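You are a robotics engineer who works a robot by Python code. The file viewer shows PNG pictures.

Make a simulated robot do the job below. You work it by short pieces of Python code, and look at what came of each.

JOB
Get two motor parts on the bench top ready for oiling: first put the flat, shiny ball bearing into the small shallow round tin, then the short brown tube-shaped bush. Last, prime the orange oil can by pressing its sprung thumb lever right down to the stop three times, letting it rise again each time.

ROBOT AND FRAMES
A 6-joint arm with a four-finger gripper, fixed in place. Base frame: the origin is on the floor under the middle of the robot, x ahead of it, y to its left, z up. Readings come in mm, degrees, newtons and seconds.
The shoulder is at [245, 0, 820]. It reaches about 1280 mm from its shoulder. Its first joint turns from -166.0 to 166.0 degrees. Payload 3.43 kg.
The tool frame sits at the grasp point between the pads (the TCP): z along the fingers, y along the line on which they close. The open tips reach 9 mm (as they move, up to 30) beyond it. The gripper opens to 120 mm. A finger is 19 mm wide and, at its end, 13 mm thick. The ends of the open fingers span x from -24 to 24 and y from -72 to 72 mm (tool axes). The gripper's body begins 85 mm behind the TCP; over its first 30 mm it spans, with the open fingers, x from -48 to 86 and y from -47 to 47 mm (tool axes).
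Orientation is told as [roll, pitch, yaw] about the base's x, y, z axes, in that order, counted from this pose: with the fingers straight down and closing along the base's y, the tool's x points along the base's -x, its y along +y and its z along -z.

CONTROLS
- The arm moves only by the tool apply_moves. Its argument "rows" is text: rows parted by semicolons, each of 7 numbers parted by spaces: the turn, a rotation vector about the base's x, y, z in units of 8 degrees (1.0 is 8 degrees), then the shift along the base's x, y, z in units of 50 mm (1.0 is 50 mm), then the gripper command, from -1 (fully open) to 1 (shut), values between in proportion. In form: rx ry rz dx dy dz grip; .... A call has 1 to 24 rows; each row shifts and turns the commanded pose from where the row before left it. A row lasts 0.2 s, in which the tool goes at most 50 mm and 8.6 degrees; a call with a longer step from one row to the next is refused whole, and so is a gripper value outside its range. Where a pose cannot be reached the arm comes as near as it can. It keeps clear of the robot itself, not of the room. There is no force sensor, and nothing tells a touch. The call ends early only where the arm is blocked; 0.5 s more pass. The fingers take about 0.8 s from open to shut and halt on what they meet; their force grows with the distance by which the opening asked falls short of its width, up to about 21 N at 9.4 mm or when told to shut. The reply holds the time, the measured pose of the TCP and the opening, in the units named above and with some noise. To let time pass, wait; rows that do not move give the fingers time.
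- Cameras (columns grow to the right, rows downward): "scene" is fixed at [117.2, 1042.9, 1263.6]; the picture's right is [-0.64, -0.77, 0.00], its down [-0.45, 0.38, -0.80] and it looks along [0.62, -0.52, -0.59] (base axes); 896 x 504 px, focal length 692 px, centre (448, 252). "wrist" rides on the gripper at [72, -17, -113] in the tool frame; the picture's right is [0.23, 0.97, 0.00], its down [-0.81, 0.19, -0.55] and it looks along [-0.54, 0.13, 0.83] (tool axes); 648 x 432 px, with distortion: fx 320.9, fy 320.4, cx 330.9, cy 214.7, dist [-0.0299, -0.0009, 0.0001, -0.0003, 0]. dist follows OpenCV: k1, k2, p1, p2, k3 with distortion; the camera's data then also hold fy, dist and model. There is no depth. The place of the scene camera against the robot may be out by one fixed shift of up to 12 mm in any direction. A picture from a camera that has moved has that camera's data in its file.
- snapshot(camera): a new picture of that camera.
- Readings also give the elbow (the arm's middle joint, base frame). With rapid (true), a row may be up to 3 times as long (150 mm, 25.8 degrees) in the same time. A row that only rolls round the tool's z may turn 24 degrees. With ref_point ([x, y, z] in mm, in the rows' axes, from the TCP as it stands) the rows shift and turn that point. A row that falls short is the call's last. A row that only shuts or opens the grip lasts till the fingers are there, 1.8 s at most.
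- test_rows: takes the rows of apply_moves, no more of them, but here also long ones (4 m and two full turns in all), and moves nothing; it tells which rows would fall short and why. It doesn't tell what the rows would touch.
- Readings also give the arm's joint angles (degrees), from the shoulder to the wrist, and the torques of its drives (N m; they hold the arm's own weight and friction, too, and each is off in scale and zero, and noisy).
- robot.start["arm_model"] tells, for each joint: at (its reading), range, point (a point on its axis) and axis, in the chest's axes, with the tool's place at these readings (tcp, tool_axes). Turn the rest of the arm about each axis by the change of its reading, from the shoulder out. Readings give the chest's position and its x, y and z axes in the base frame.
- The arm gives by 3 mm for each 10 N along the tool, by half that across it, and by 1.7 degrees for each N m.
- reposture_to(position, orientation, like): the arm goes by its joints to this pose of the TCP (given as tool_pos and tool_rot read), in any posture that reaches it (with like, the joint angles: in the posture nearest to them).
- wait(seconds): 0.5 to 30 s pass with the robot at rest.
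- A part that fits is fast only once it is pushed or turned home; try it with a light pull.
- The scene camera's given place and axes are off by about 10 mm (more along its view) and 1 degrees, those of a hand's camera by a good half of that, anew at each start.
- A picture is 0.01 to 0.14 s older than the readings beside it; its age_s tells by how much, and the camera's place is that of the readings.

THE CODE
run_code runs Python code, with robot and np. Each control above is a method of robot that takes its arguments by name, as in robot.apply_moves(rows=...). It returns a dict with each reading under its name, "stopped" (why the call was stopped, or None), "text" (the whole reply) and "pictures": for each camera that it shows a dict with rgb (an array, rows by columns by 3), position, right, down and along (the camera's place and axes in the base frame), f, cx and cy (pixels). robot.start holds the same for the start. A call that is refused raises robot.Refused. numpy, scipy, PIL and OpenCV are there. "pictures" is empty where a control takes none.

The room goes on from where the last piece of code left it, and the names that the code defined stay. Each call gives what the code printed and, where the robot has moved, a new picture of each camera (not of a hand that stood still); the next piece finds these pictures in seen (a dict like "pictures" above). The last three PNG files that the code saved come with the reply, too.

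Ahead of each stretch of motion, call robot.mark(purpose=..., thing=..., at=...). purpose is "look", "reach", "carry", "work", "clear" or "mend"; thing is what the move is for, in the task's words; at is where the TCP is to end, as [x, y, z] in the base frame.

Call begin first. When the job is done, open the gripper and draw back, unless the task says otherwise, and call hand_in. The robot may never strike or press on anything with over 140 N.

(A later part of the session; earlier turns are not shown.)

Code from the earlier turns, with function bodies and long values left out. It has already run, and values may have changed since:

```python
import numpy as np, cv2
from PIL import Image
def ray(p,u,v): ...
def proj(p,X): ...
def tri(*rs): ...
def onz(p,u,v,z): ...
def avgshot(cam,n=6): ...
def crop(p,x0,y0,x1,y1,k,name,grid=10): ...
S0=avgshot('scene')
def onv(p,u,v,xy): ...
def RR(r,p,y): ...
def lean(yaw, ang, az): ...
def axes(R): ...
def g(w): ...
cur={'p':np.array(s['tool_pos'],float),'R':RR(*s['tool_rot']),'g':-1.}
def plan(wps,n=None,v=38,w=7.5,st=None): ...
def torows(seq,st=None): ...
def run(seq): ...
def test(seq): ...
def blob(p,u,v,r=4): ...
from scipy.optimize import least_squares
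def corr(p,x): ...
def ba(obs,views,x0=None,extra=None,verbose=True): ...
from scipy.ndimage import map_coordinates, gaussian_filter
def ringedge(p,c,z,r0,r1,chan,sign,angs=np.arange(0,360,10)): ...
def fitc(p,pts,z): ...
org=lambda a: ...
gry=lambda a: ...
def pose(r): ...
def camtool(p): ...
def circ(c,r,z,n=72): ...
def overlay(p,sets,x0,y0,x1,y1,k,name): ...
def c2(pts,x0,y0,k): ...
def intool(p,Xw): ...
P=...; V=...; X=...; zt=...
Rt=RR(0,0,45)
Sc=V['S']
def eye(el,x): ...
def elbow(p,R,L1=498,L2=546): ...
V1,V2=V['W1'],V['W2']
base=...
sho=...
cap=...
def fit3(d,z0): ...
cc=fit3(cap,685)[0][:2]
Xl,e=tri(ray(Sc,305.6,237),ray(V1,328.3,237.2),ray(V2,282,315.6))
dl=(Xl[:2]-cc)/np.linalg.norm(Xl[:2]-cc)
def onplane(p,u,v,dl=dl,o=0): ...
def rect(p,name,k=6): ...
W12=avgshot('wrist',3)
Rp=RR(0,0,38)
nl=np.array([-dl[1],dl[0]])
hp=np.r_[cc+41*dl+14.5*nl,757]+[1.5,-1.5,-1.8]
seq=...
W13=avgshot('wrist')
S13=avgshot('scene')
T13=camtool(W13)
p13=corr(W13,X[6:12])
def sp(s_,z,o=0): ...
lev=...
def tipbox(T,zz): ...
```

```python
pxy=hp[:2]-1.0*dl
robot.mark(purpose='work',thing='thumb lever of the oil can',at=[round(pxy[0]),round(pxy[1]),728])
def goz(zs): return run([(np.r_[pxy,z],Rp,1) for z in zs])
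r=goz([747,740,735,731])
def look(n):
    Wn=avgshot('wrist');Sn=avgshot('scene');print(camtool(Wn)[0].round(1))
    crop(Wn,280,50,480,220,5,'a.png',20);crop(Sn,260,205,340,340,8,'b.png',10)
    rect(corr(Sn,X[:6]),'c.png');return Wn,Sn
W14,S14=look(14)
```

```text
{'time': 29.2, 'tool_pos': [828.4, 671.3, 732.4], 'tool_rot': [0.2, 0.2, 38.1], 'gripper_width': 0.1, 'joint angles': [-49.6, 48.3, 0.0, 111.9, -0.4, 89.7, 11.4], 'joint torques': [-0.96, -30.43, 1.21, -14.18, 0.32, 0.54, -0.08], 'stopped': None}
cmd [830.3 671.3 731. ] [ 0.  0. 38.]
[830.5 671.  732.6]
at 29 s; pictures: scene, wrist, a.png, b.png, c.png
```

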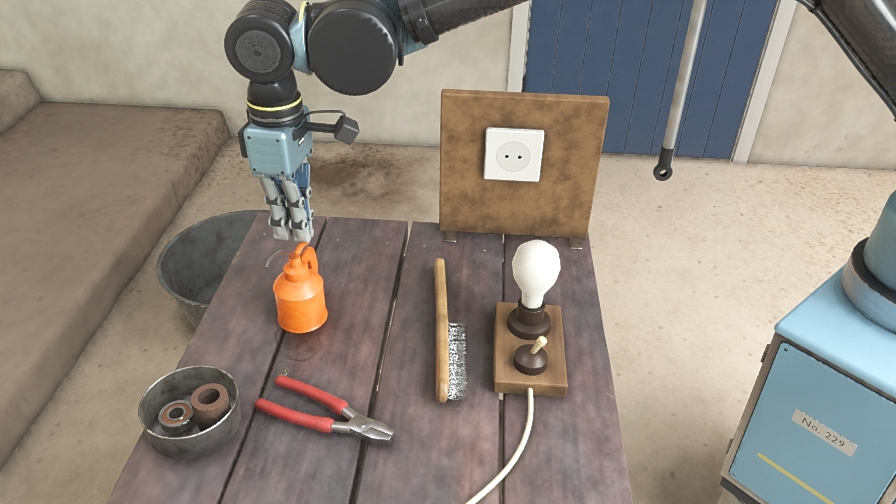

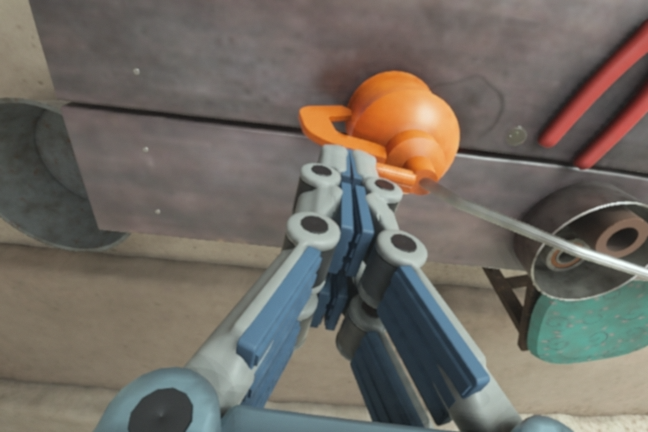

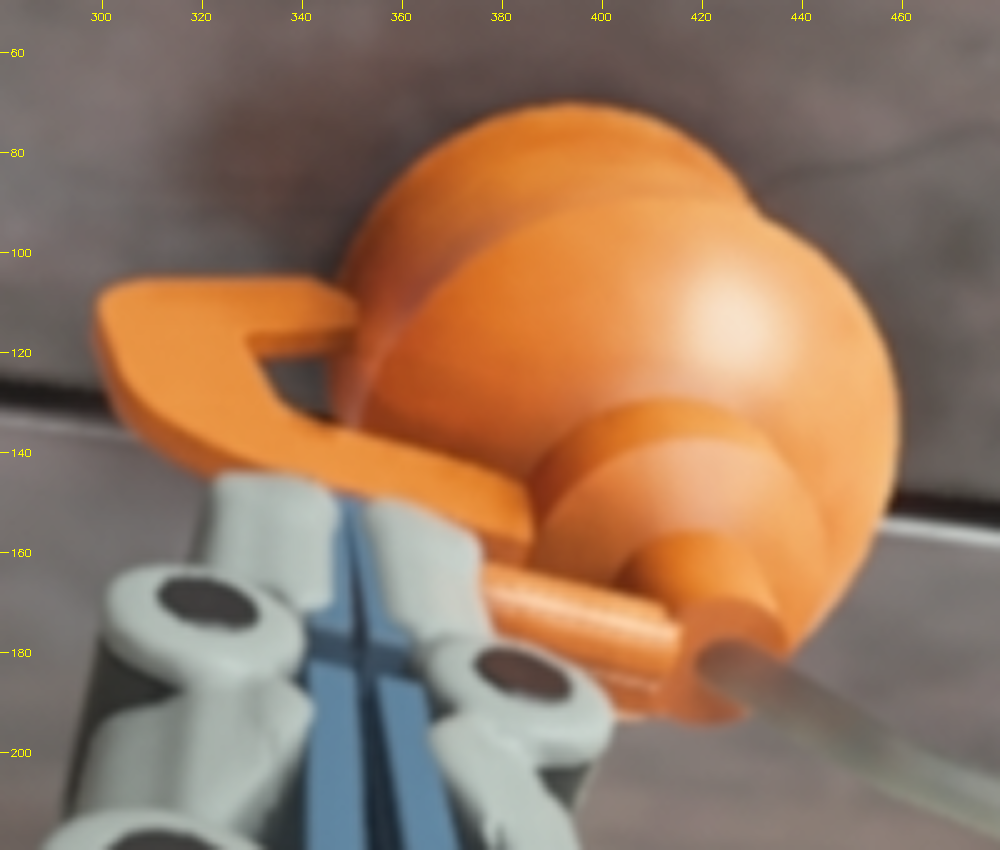

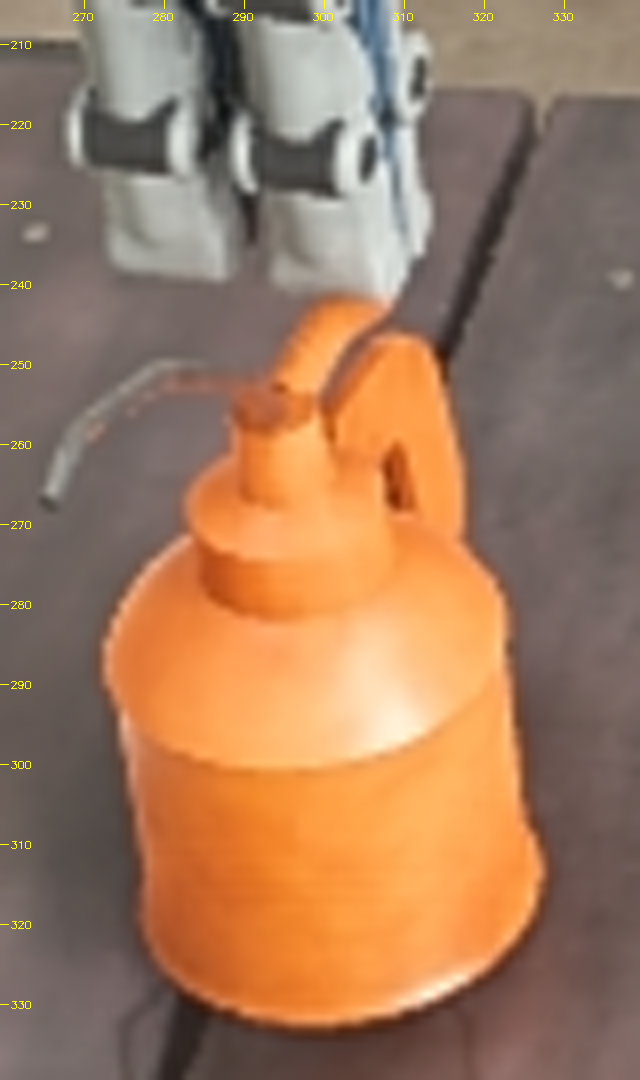

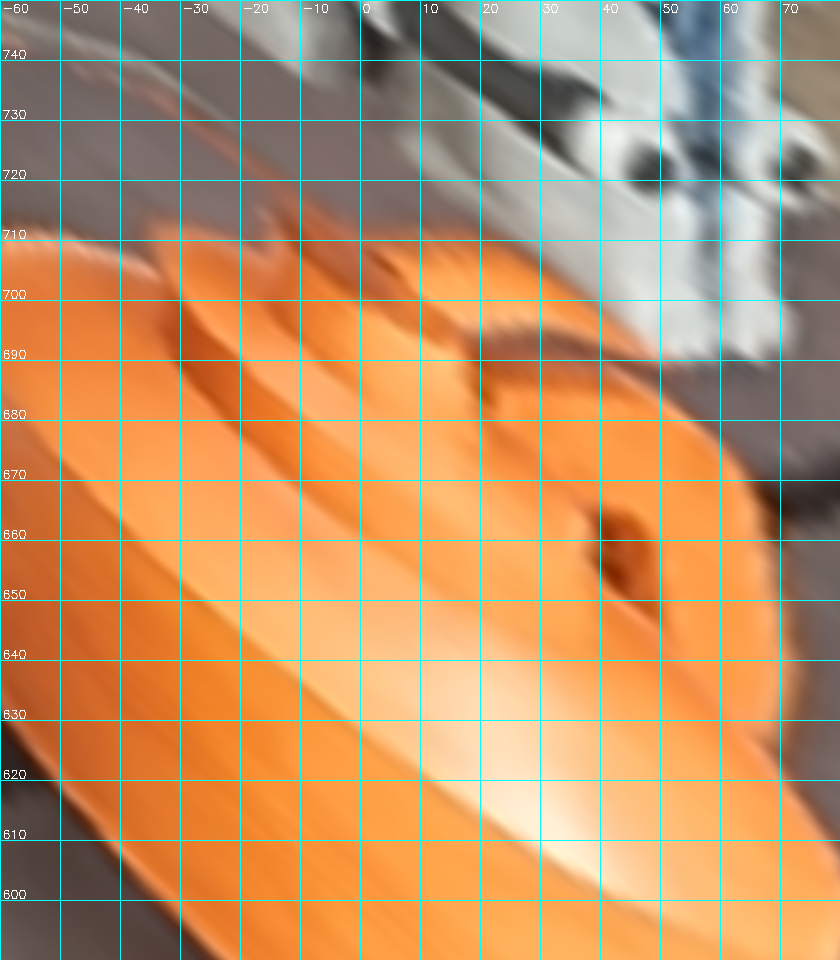

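```python
r=goz([728,726])
W15,S15=look(15)
def leverprof(Sx,ss=(20,24,28)):
    p=corr(Sx,X[:6]);zz=np.arange(680,725,.25);out=[]
    a=org(p['rgb'].astype(float))
    for s_ in ss:
        uv=proj(p,np.array([sp(s_,z) for z in zz]));val=map_coordinates(a,[uv[:,1],uv[:,0]],order=3)
        d=np.gradient(gaussian_filter(val,2));out.append((zz[np.argmax(np.where(zz>688,d,-9))],zz[np.argmin(np.where(zz>698,d,9))]))
    return np.array(out).T
for Sx in (S13,S14,S15): print(leverprof(Sx,(12,16,20,24)).tolist())
```

```text
{'time': 30.0, 'tool_pos': [828.6, 672.4, 729.1], 'tool_rot': [0.1, 0.4, 38.3], 'gripper_width': 0.1, 'joint angles': [-49.6, 48.6, 0.0, 112.1, -0.3, 89.9, 11.4], 'joint torques': [-1.34, -29.19, 0.88, -13.99, 0.3, -0.46, -0.06], 'stopped': None}
cmd [830.3 671.3 726. ] [ 0.  0. 38.]
[831.2 671.6 729.9]
[[692.75, 701.75, 701.75, 702.5], [718.0, 718.5, 717.5, 716.0]]
[[692.75, 691.0, 696.0, 696.5], [710.5, 710.75, 710.25, 709.0]]
[[692.75, 691.75, 696.75, 694.0], [707.75, 707.0, 707.5, 706.0]]
at 30 s; pictures: scene, wrist, a.png, b.png, c.png
```

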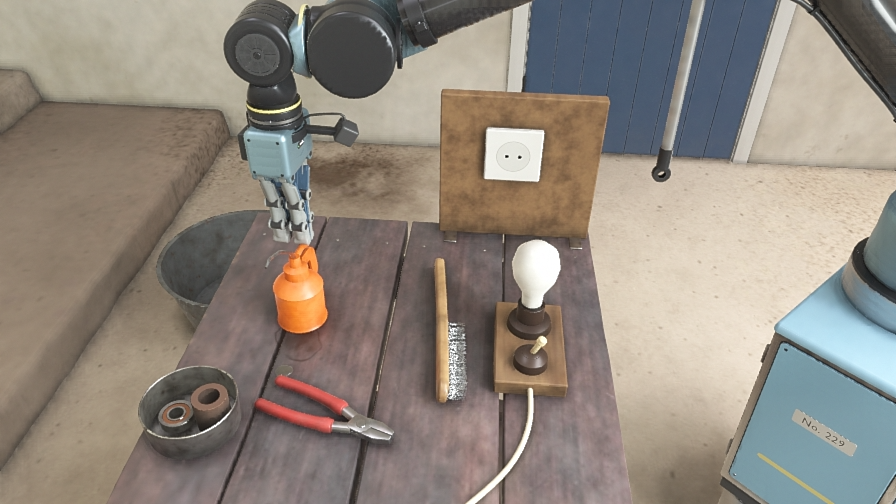

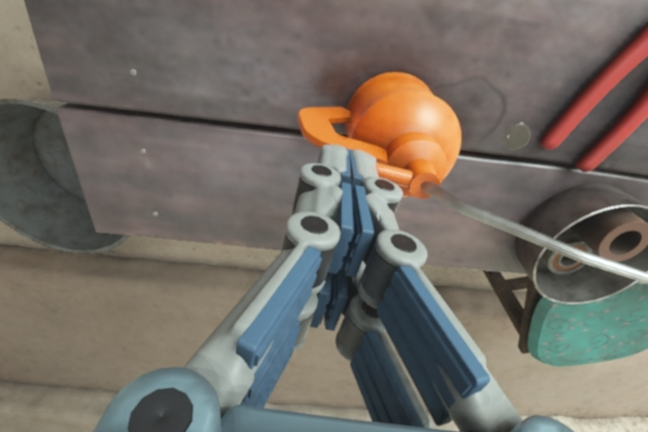

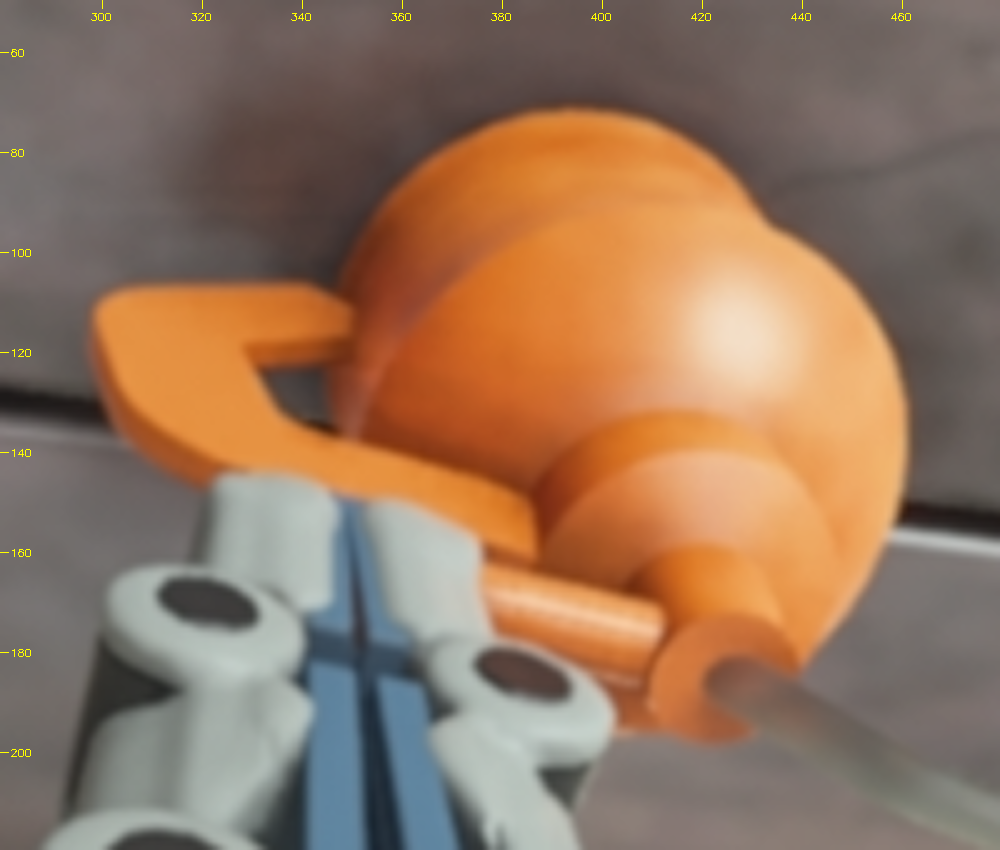

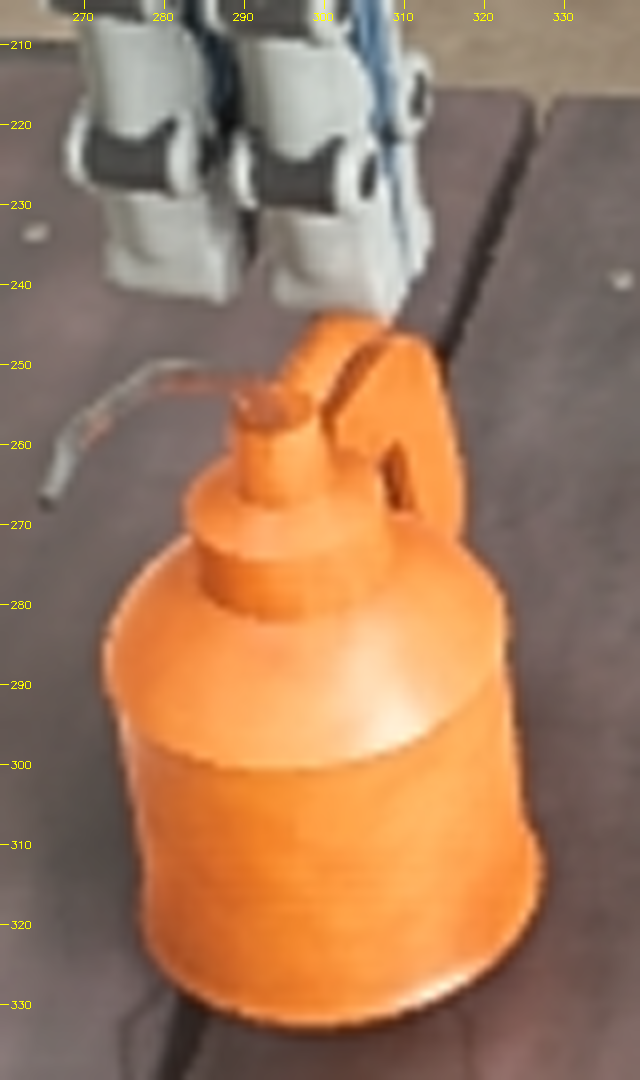

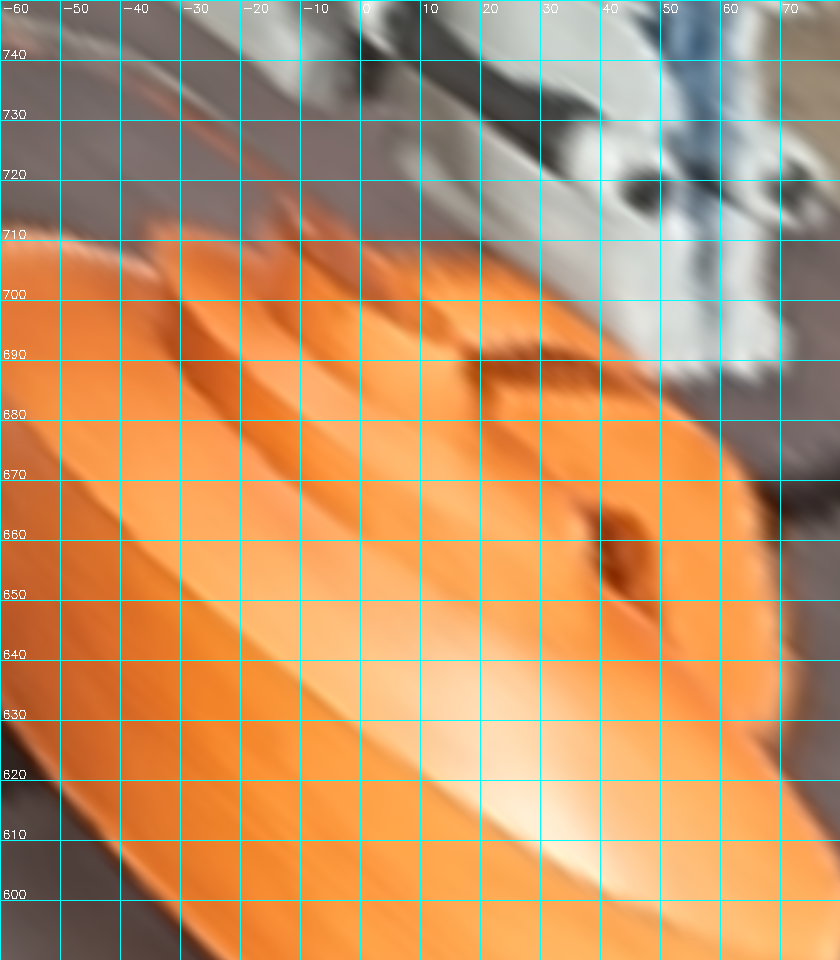

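```python
r=goz([723.5])
W16,S16=look(16)
for Sx in (S13,S14,S15,S16): print(leverprof(Sx,(12,16,20,24))[1].tolist())
```

```text
{'time': 30.4, 'tool_pos': [829.4, 671.5, 728.4], 'tool_rot': [0.1, 0.5, 38.3], 'gripper_width': 0.1, 'joint angles': [-49.6, 48.7, 0.0, 112.2, -0.3, 89.9, 11.4], 'joint torques': [-0.74, -28.89, 1.26, -12.49, 0.34, -0.26, -0.08], 'stopped': None}
cmd [830.3 671.3 723.5] [ 0.  0. 38.]
[829.9 673.  727.8]
[718.0, 718.5, 717.5, 716.0]
[710.5, 710.75, 710.25, 709.0]
[707.75, 707.0, 707.5, 706.0]
[705.75, 705.5, 705.25, 703.75]
at 31 s; pictures: scene, wrist, a.png, b.png, c.png
```

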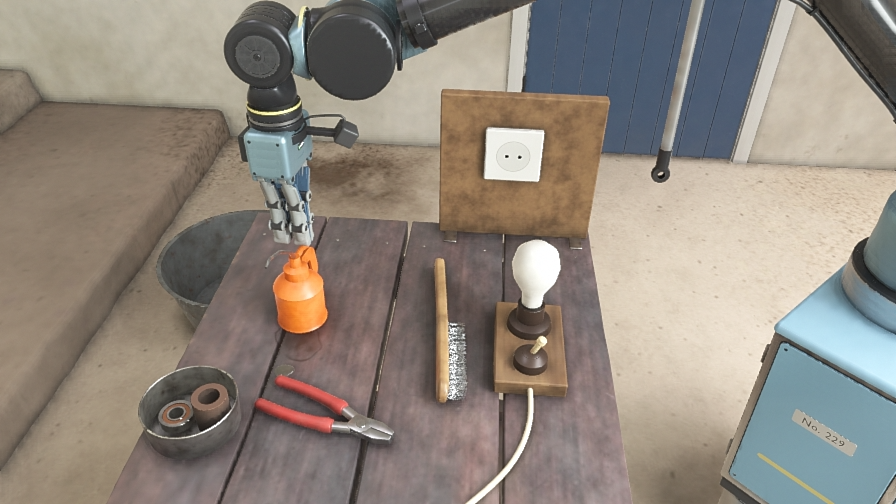

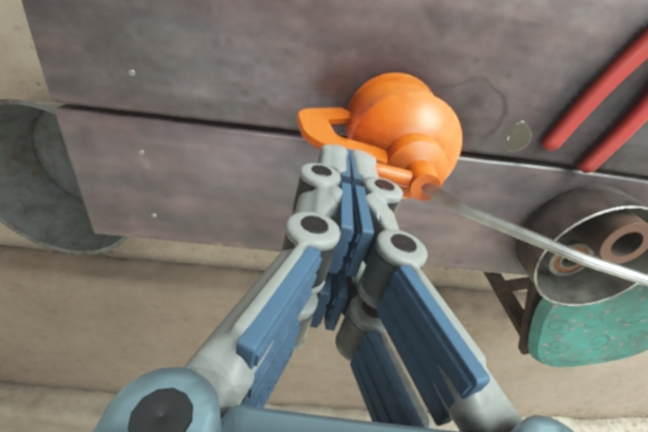

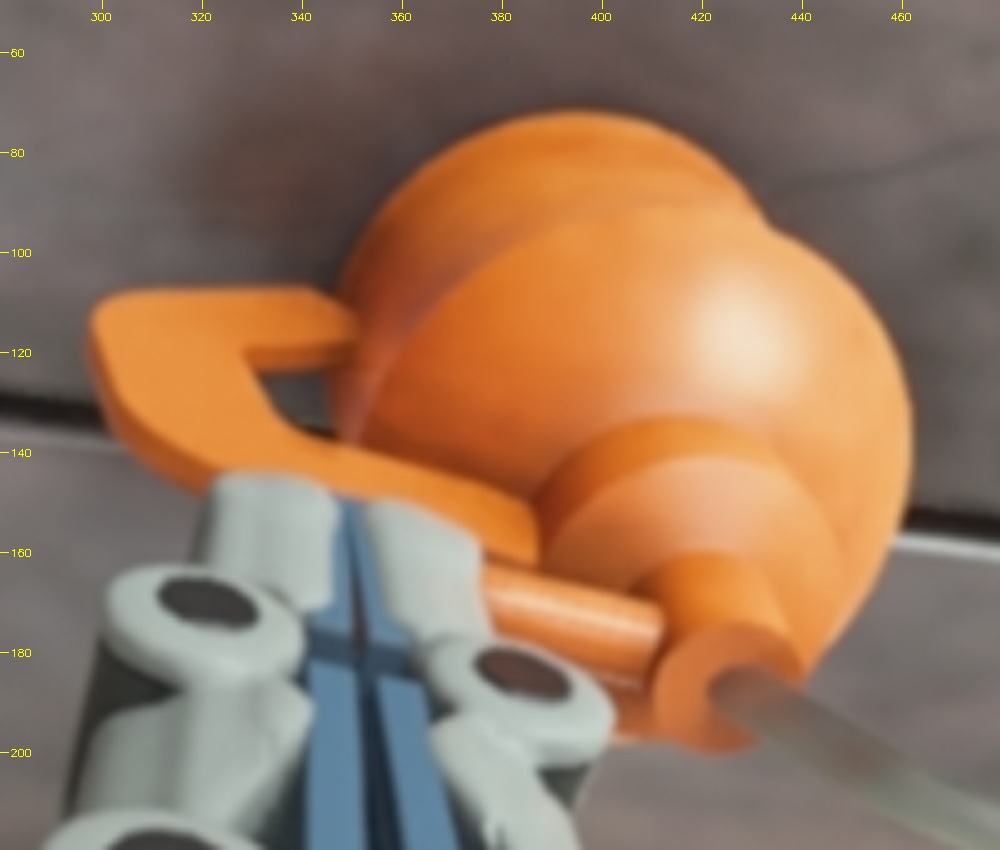

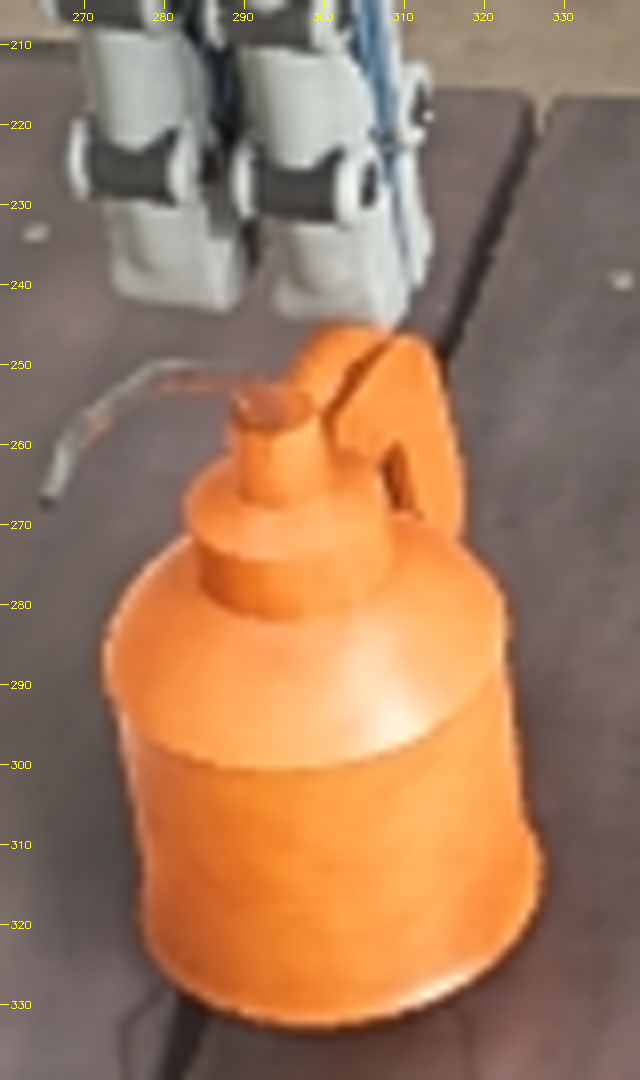

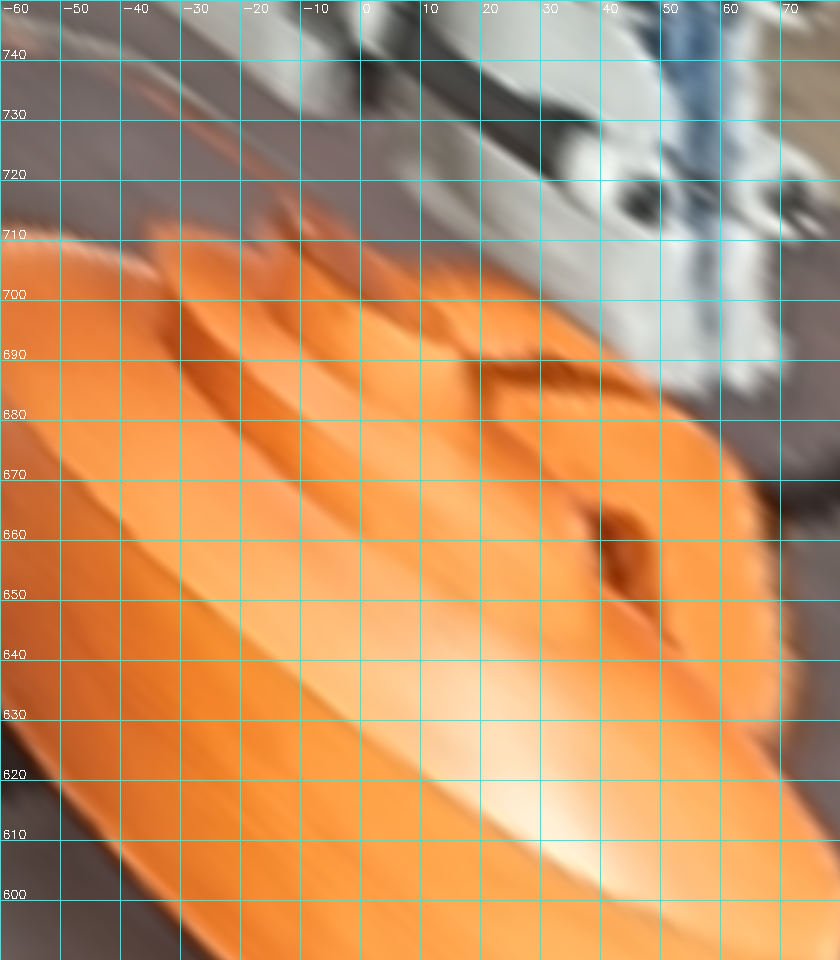

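```python
r=goz([720.5])
W17,S17=look(17)
for Sx in (S13,S14,S15,S16,S17): print(leverprof(Sx,(12,16,20,24))[1].tolist())
```

```text
{'time': 30.9, 'tool_pos': [829.2, 671.9, 727.1], 'tool_rot': [0.2, 0.4, 38.3], 'gripper_width': 0.1, 'joint angles': [-49.6, 48.7, 0.0, 112.3, -0.2, 89.9, 11.4], 'joint torques': [-0.98, -27.84, 1.06, -9.66, 0.25, 0.56, -0.02], 'stopped': None}
cmd [830.3 671.3 720.5] [ 0.  0. 38.]
[830.2 672.4 727.9]
[718.0, 718.5, 717.5, 716.0]
[710.5, 710.75, 710.25, 709.0]
[707.75, 707.0, 707.5, 706.0]
[705.75, 705.5, 705.25, 703.75]
[705.25, 705.25, 704.75, 703.75]
at 31 s; pictures: scene, wrist, a.png, b.png, c.png
```

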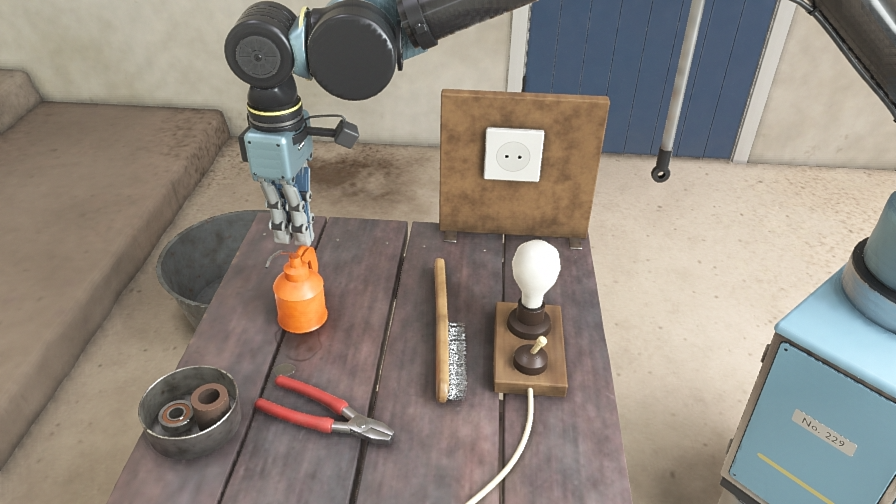

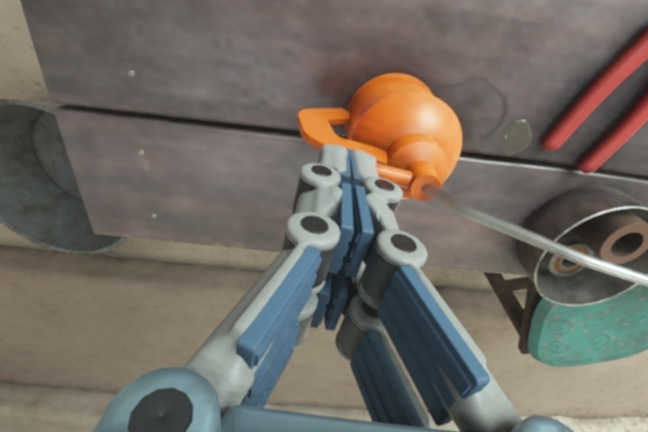

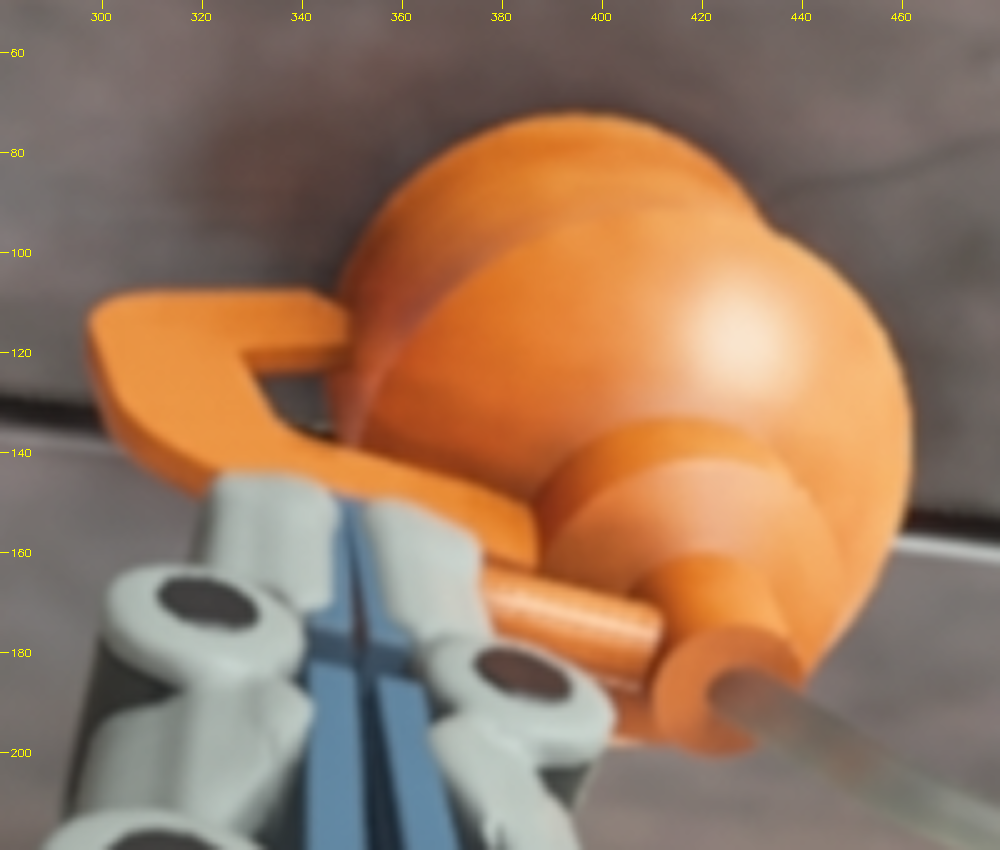

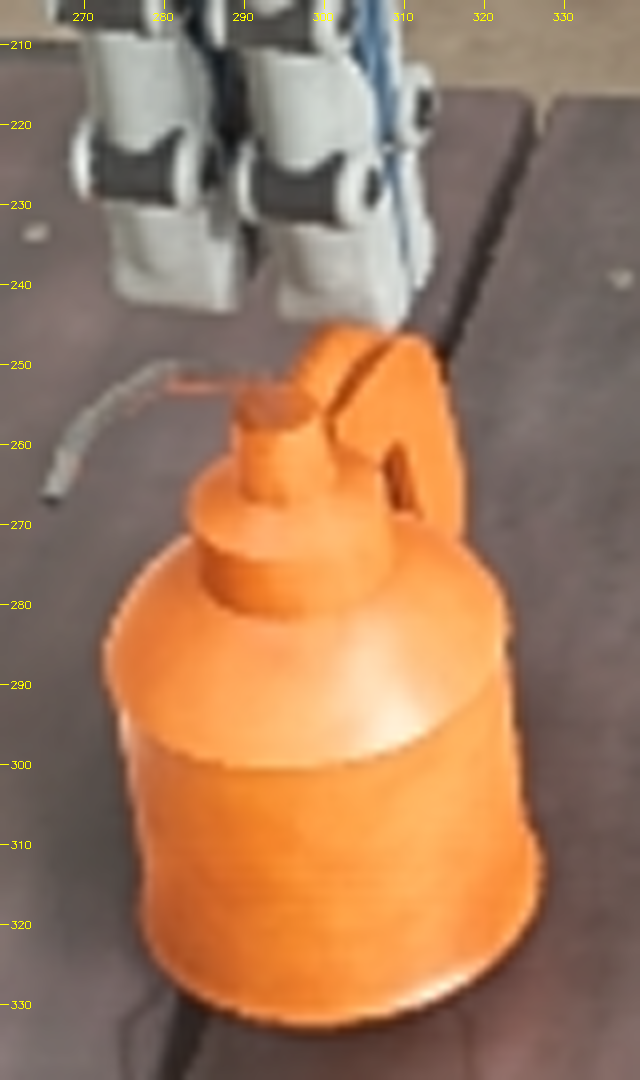

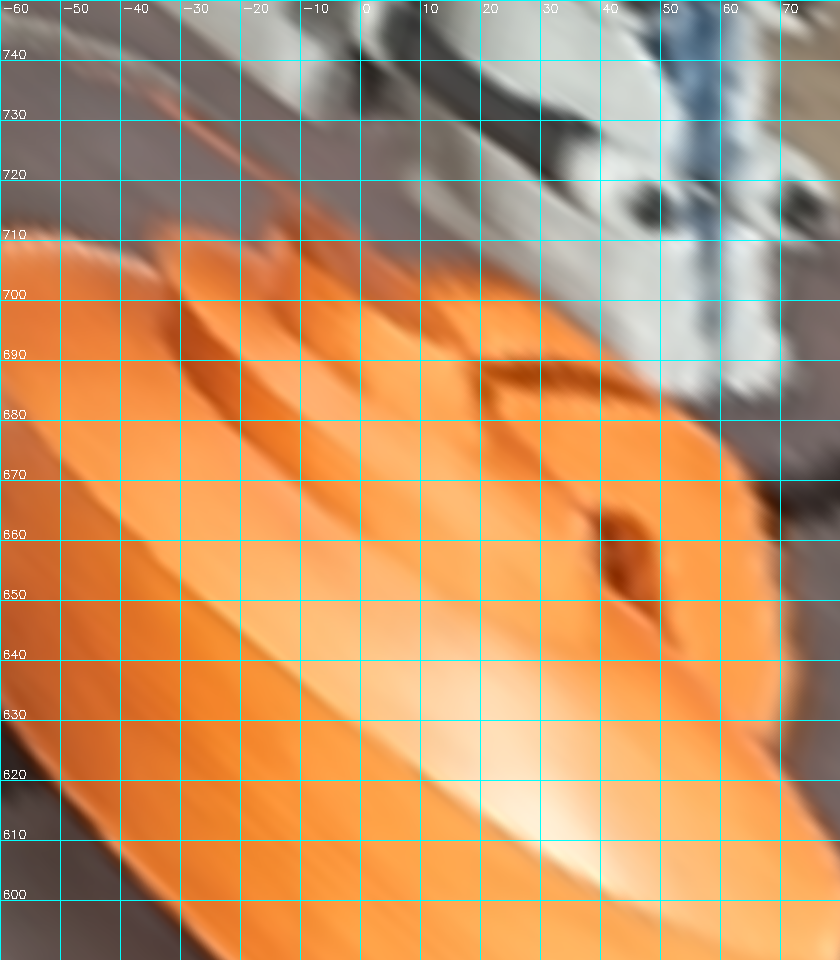

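```python
r=goz([729,740,746])
Su=avgshot('scene',4);up=leverprof(Su,(12,16,20,24))[1];print('up',up)
crop(Su,260,205,340,340,8,'a.png',10)
if up.mean()>716.5:
    r=goz([739,731,725,721.5,720.7,720.7])
    Sd=avgshot('scene',4);print('down',leverprof(Sd,(12,16,20,24))[1]);crop(Sd,260,205,340,340,8,'b.png',10)
```

```text
{'time': 31.9, 'tool_pos': [829.2, 673.3, 747.1], 'tool_rot': [0.0, 0.3, 38.2], 'gripper_width': 0.1, 'joint angles': [-49.7, 47.7, 0.0, 110.4, -0.4, 89.7, 11.5], 'joint torques': [-0.42, -31.77, 1.11, -15.67, 0.07, 0.02, -0.04], 'stopped': None}
cmd [830.3 671.3 746. ] [ 0.  0. 38.]
up [718.  718.5 717.5 716. ]
{'time': 33.2, 'tool_pos': [828.6, 671.1, 727.0], 'tool_rot': [0.3, 0.5, 38.2], 'gripper_width': 0.1, 'joint angles': [-49.6, 48.7, 0.0, 112.4, -0.2, 89.8, 11.4], 'joint torques': [-1.56, -28.63, 1.17, -11.15, 0.32, 0.62, -0.06], 'stopped': None}
cmd [830.3 671.3 720.7] [ 0.  0. 38.]
down [705.75 705.5  704.75 703.5 ]
at 33 s; pictures: scene, wrist, a.png, b.png
```

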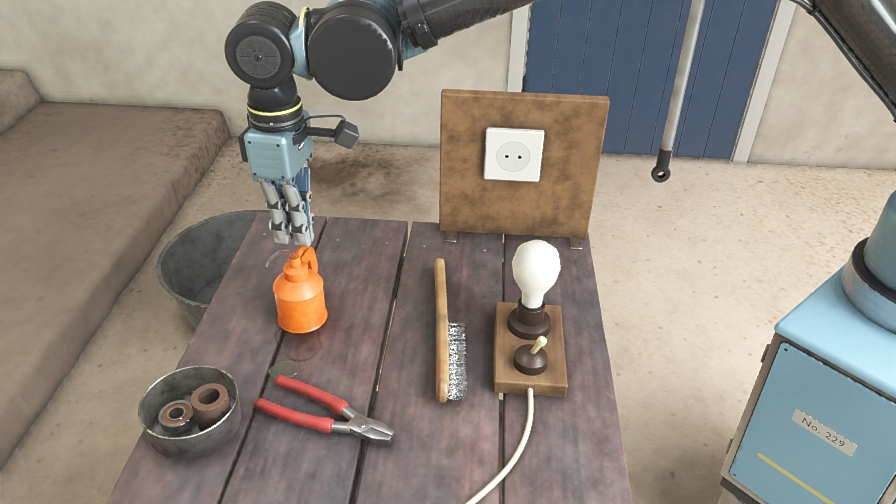

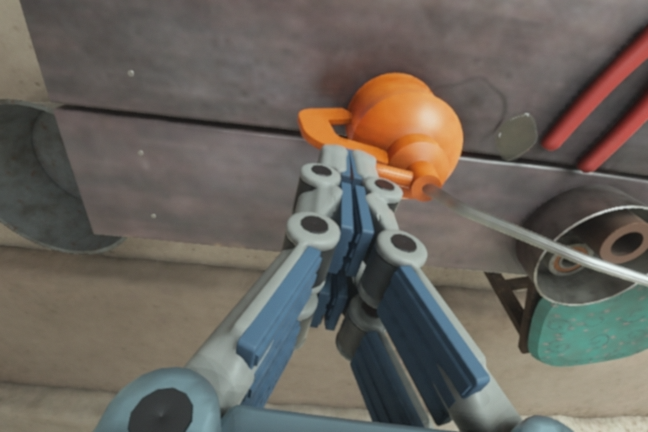

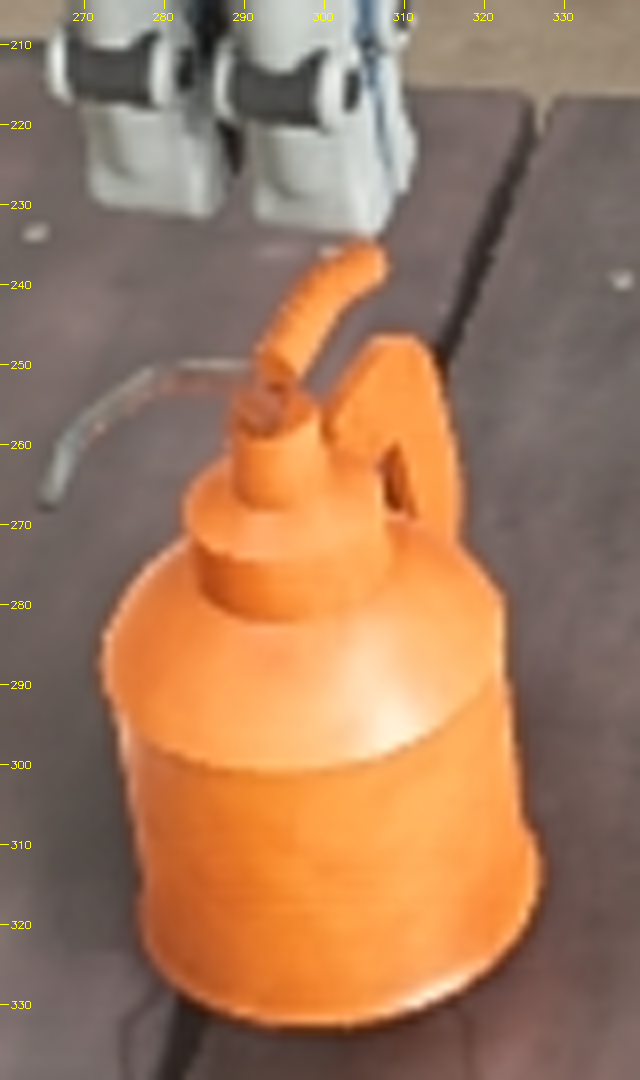

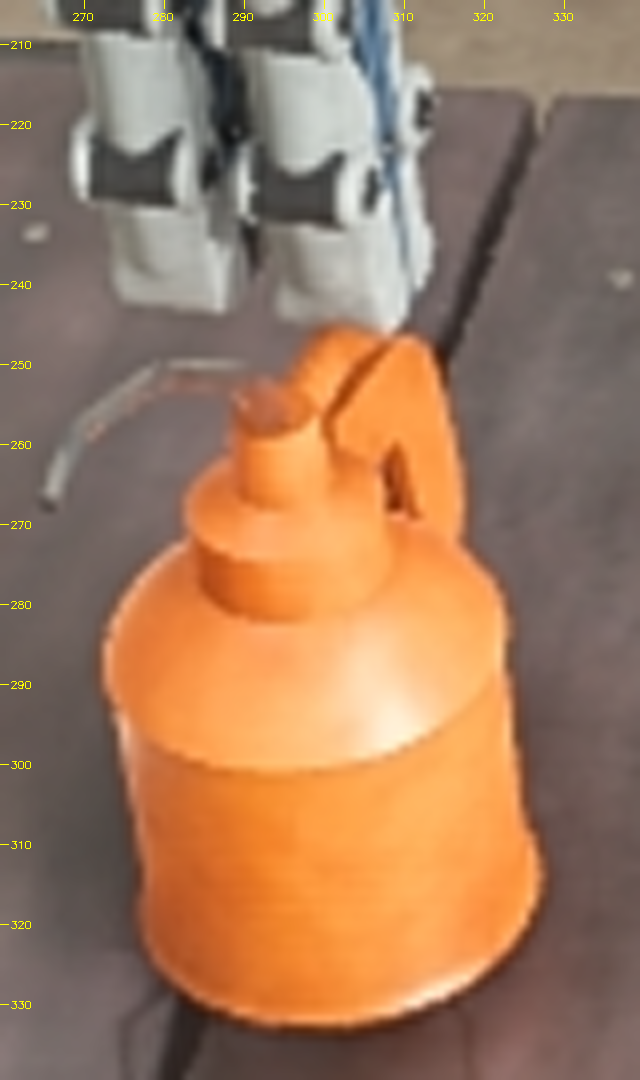

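```python
r=goz([729,740,746])
Su=avgshot('scene',4);up=leverprof(Su,(12,16,20,24))[1];print('up',up)
if up.mean()>716.5:
    r=goz([739,731,725,721.5,720.7,720.7])
    Sd=avgshot('scene',4);print('down',leverprof(Sd,(12,16,20,24))[1]);crop(Sd,260,205,340,340,8,'b.png',10)
```

```text
{'time': 34.2, 'tool_pos': [829.2, 671.5, 747.8], 'tool_rot': [0.1, 0.2, 38.3], 'gripper_width': 0.1, 'joint angles': [-49.7, 47.6, 0.0, 110.4, -0.4, 89.7, 11.5], 'joint torques': [-0.28, -31.24, 1.17, -15.84, 0.07, 0.05, -0.04], 'stopped': None}
cmd [830.3 671.3 746. ] [ 0.  0. 38.]
up [718.25 718.25 717.25 716.  ]
{'time': 35.5, 'tool_pos': [827.3, 672.0, 727.4], 'tool_rot': [0.4, 0.3, 38.1], 'gripper_width': 0.1, 'joint angles': [-49.6, 48.7, 0.0, 112.4, -0.2, 89.8, 11.4], 'joint torques': [-1.57, -28.36, 1.26, -10.31, 0.33, 0.87, -0.08], 'stopped': None}
cmd [830.3 671.3 720.7] [ 0.  0. 38.]
down [705.   705.   704.75 703.5 ]
at 36 s; pictures: scene, wrist, b.png
```

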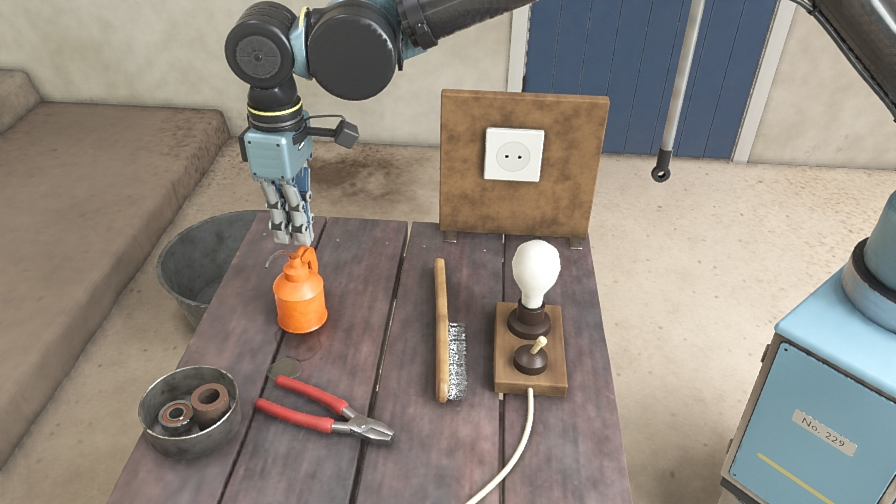

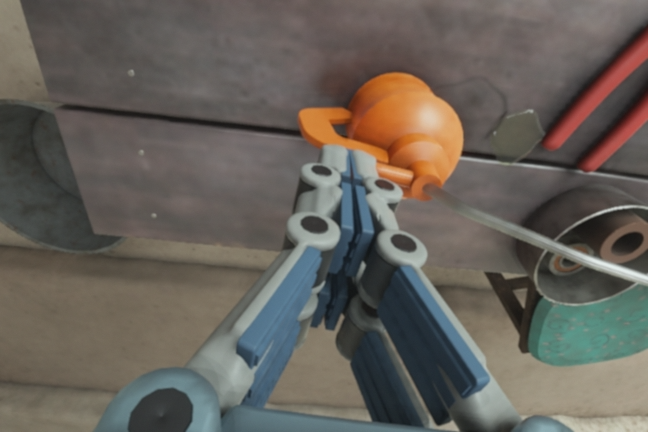

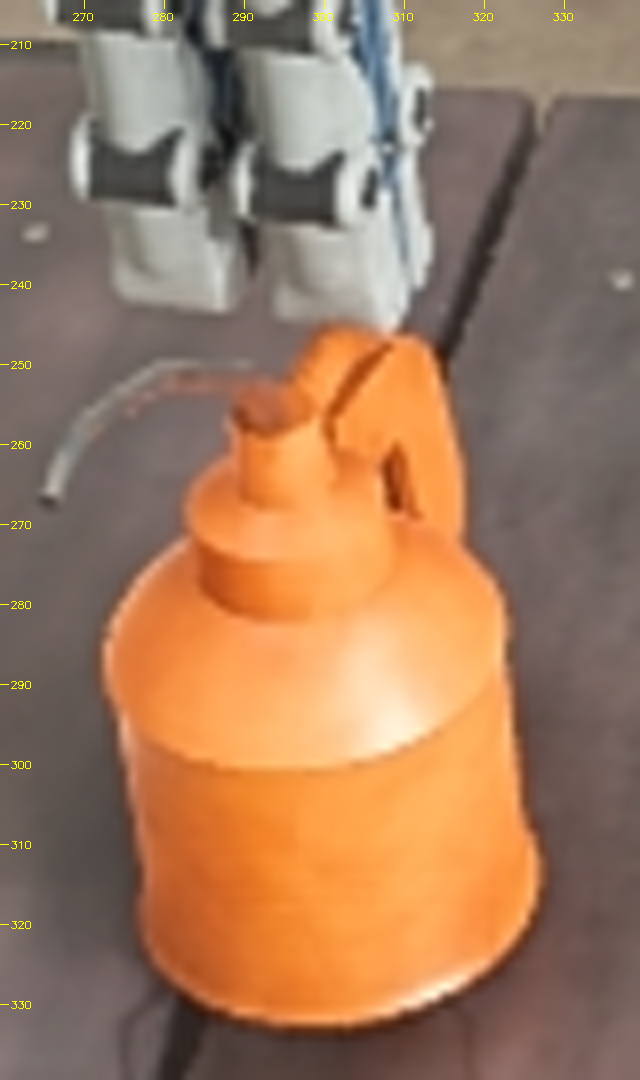

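```python
robot.mark(purpose='clear',thing='oil can',at=[830,645,870])
seq=[(np.r_[pxy,730],Rp,1),(np.r_[pxy,746],Rp,1),(np.r_[pxy+2*dl,775],Rp,1),(np.r_[pxy+[2,-7],808],Rp,.3),(np.r_[pxy+[2,-15],838],Rp,-.4),(np.r_[pxy+[1,-22],860],Rp,-1),(np.r_[pxy+[0,-26],870],Rp,-1)]
r=run(seq)
Sf=avgshot('scene');Wf=avgshot('wrist');print('lever',leverprof(Sf,(12,16,20,24))[1])
crop(Sf,120,210,420,470,4,'a.png',0)
d=np.abs(Sf['rgb'].astype(int)-S0['rgb']).max(2);Image.fromarray(np.clip(d*4,0,255).astype(np.uint8)).save('b.png')
print(np.linalg.norm(onz(Sc,269,370,zt)-onz(Sc,301,365,zt)))
```

```text
{'time': 37.5, 'tool_pos': [828.8, 646.7, 871.2], 'tool_rot': [-0.1, 0.2, 38.2], 'gripper_width': 120.1, 'joint angles': [-48.7, 40.8, 0.0, 99.4, -0.6, 89.6, 10.5], 'joint torques': [-0.6, -29.65, 1.14, -16.63, 0.11, 0.18, 0.0], 'stopped': None}
cmd [830.3 645.3 870. ] [ 0.  0. 38.]
lever [718.5  718.   717.75 716.5 ]
40.058119655476574
at 37 s; pictures: scene, wrist, a.png, b.png
```

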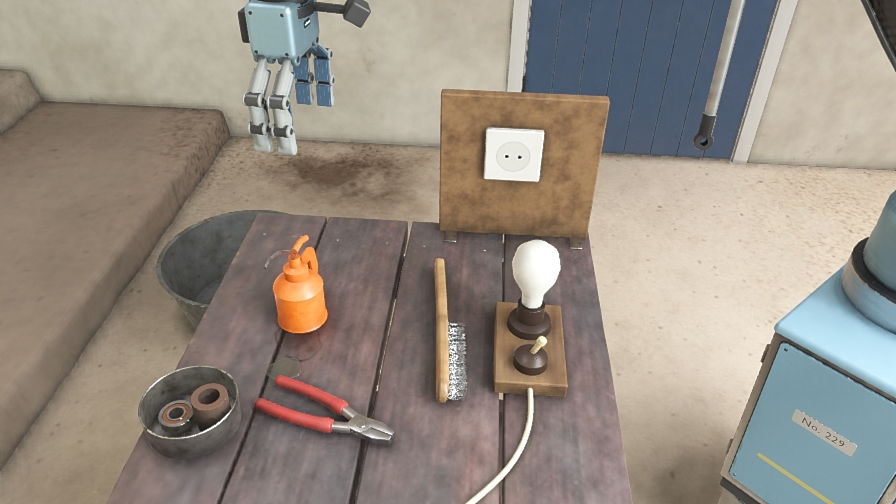

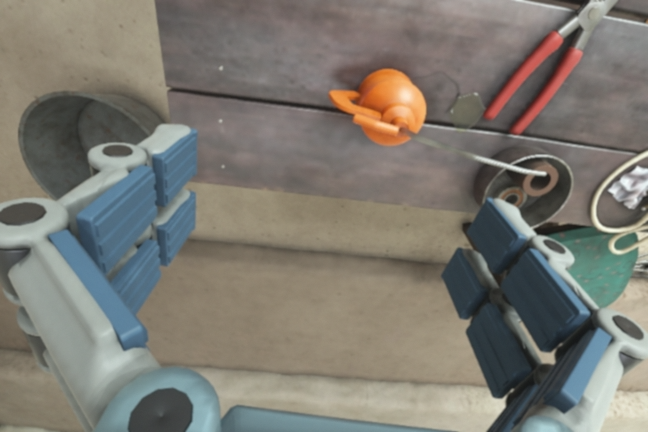

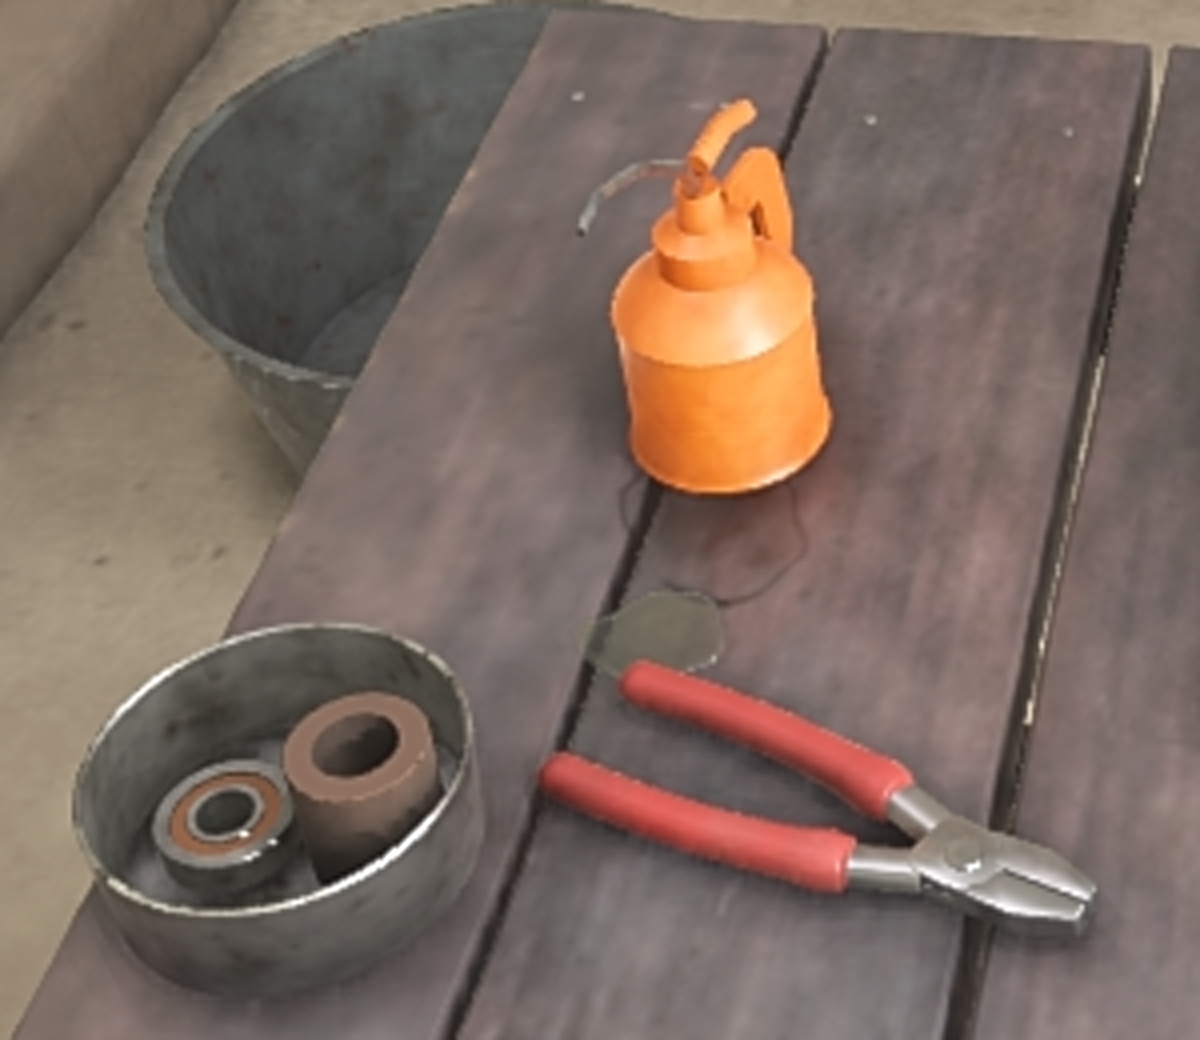

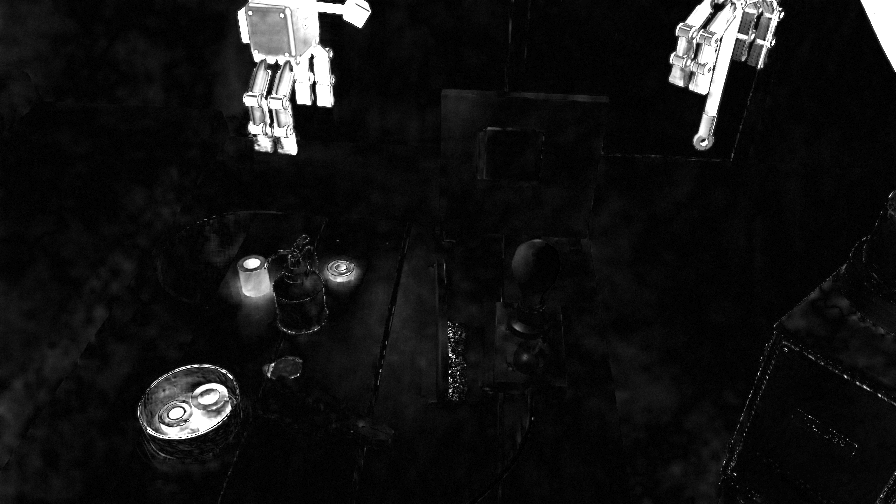

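Request:
hand_in()

```text
Handed in.
```

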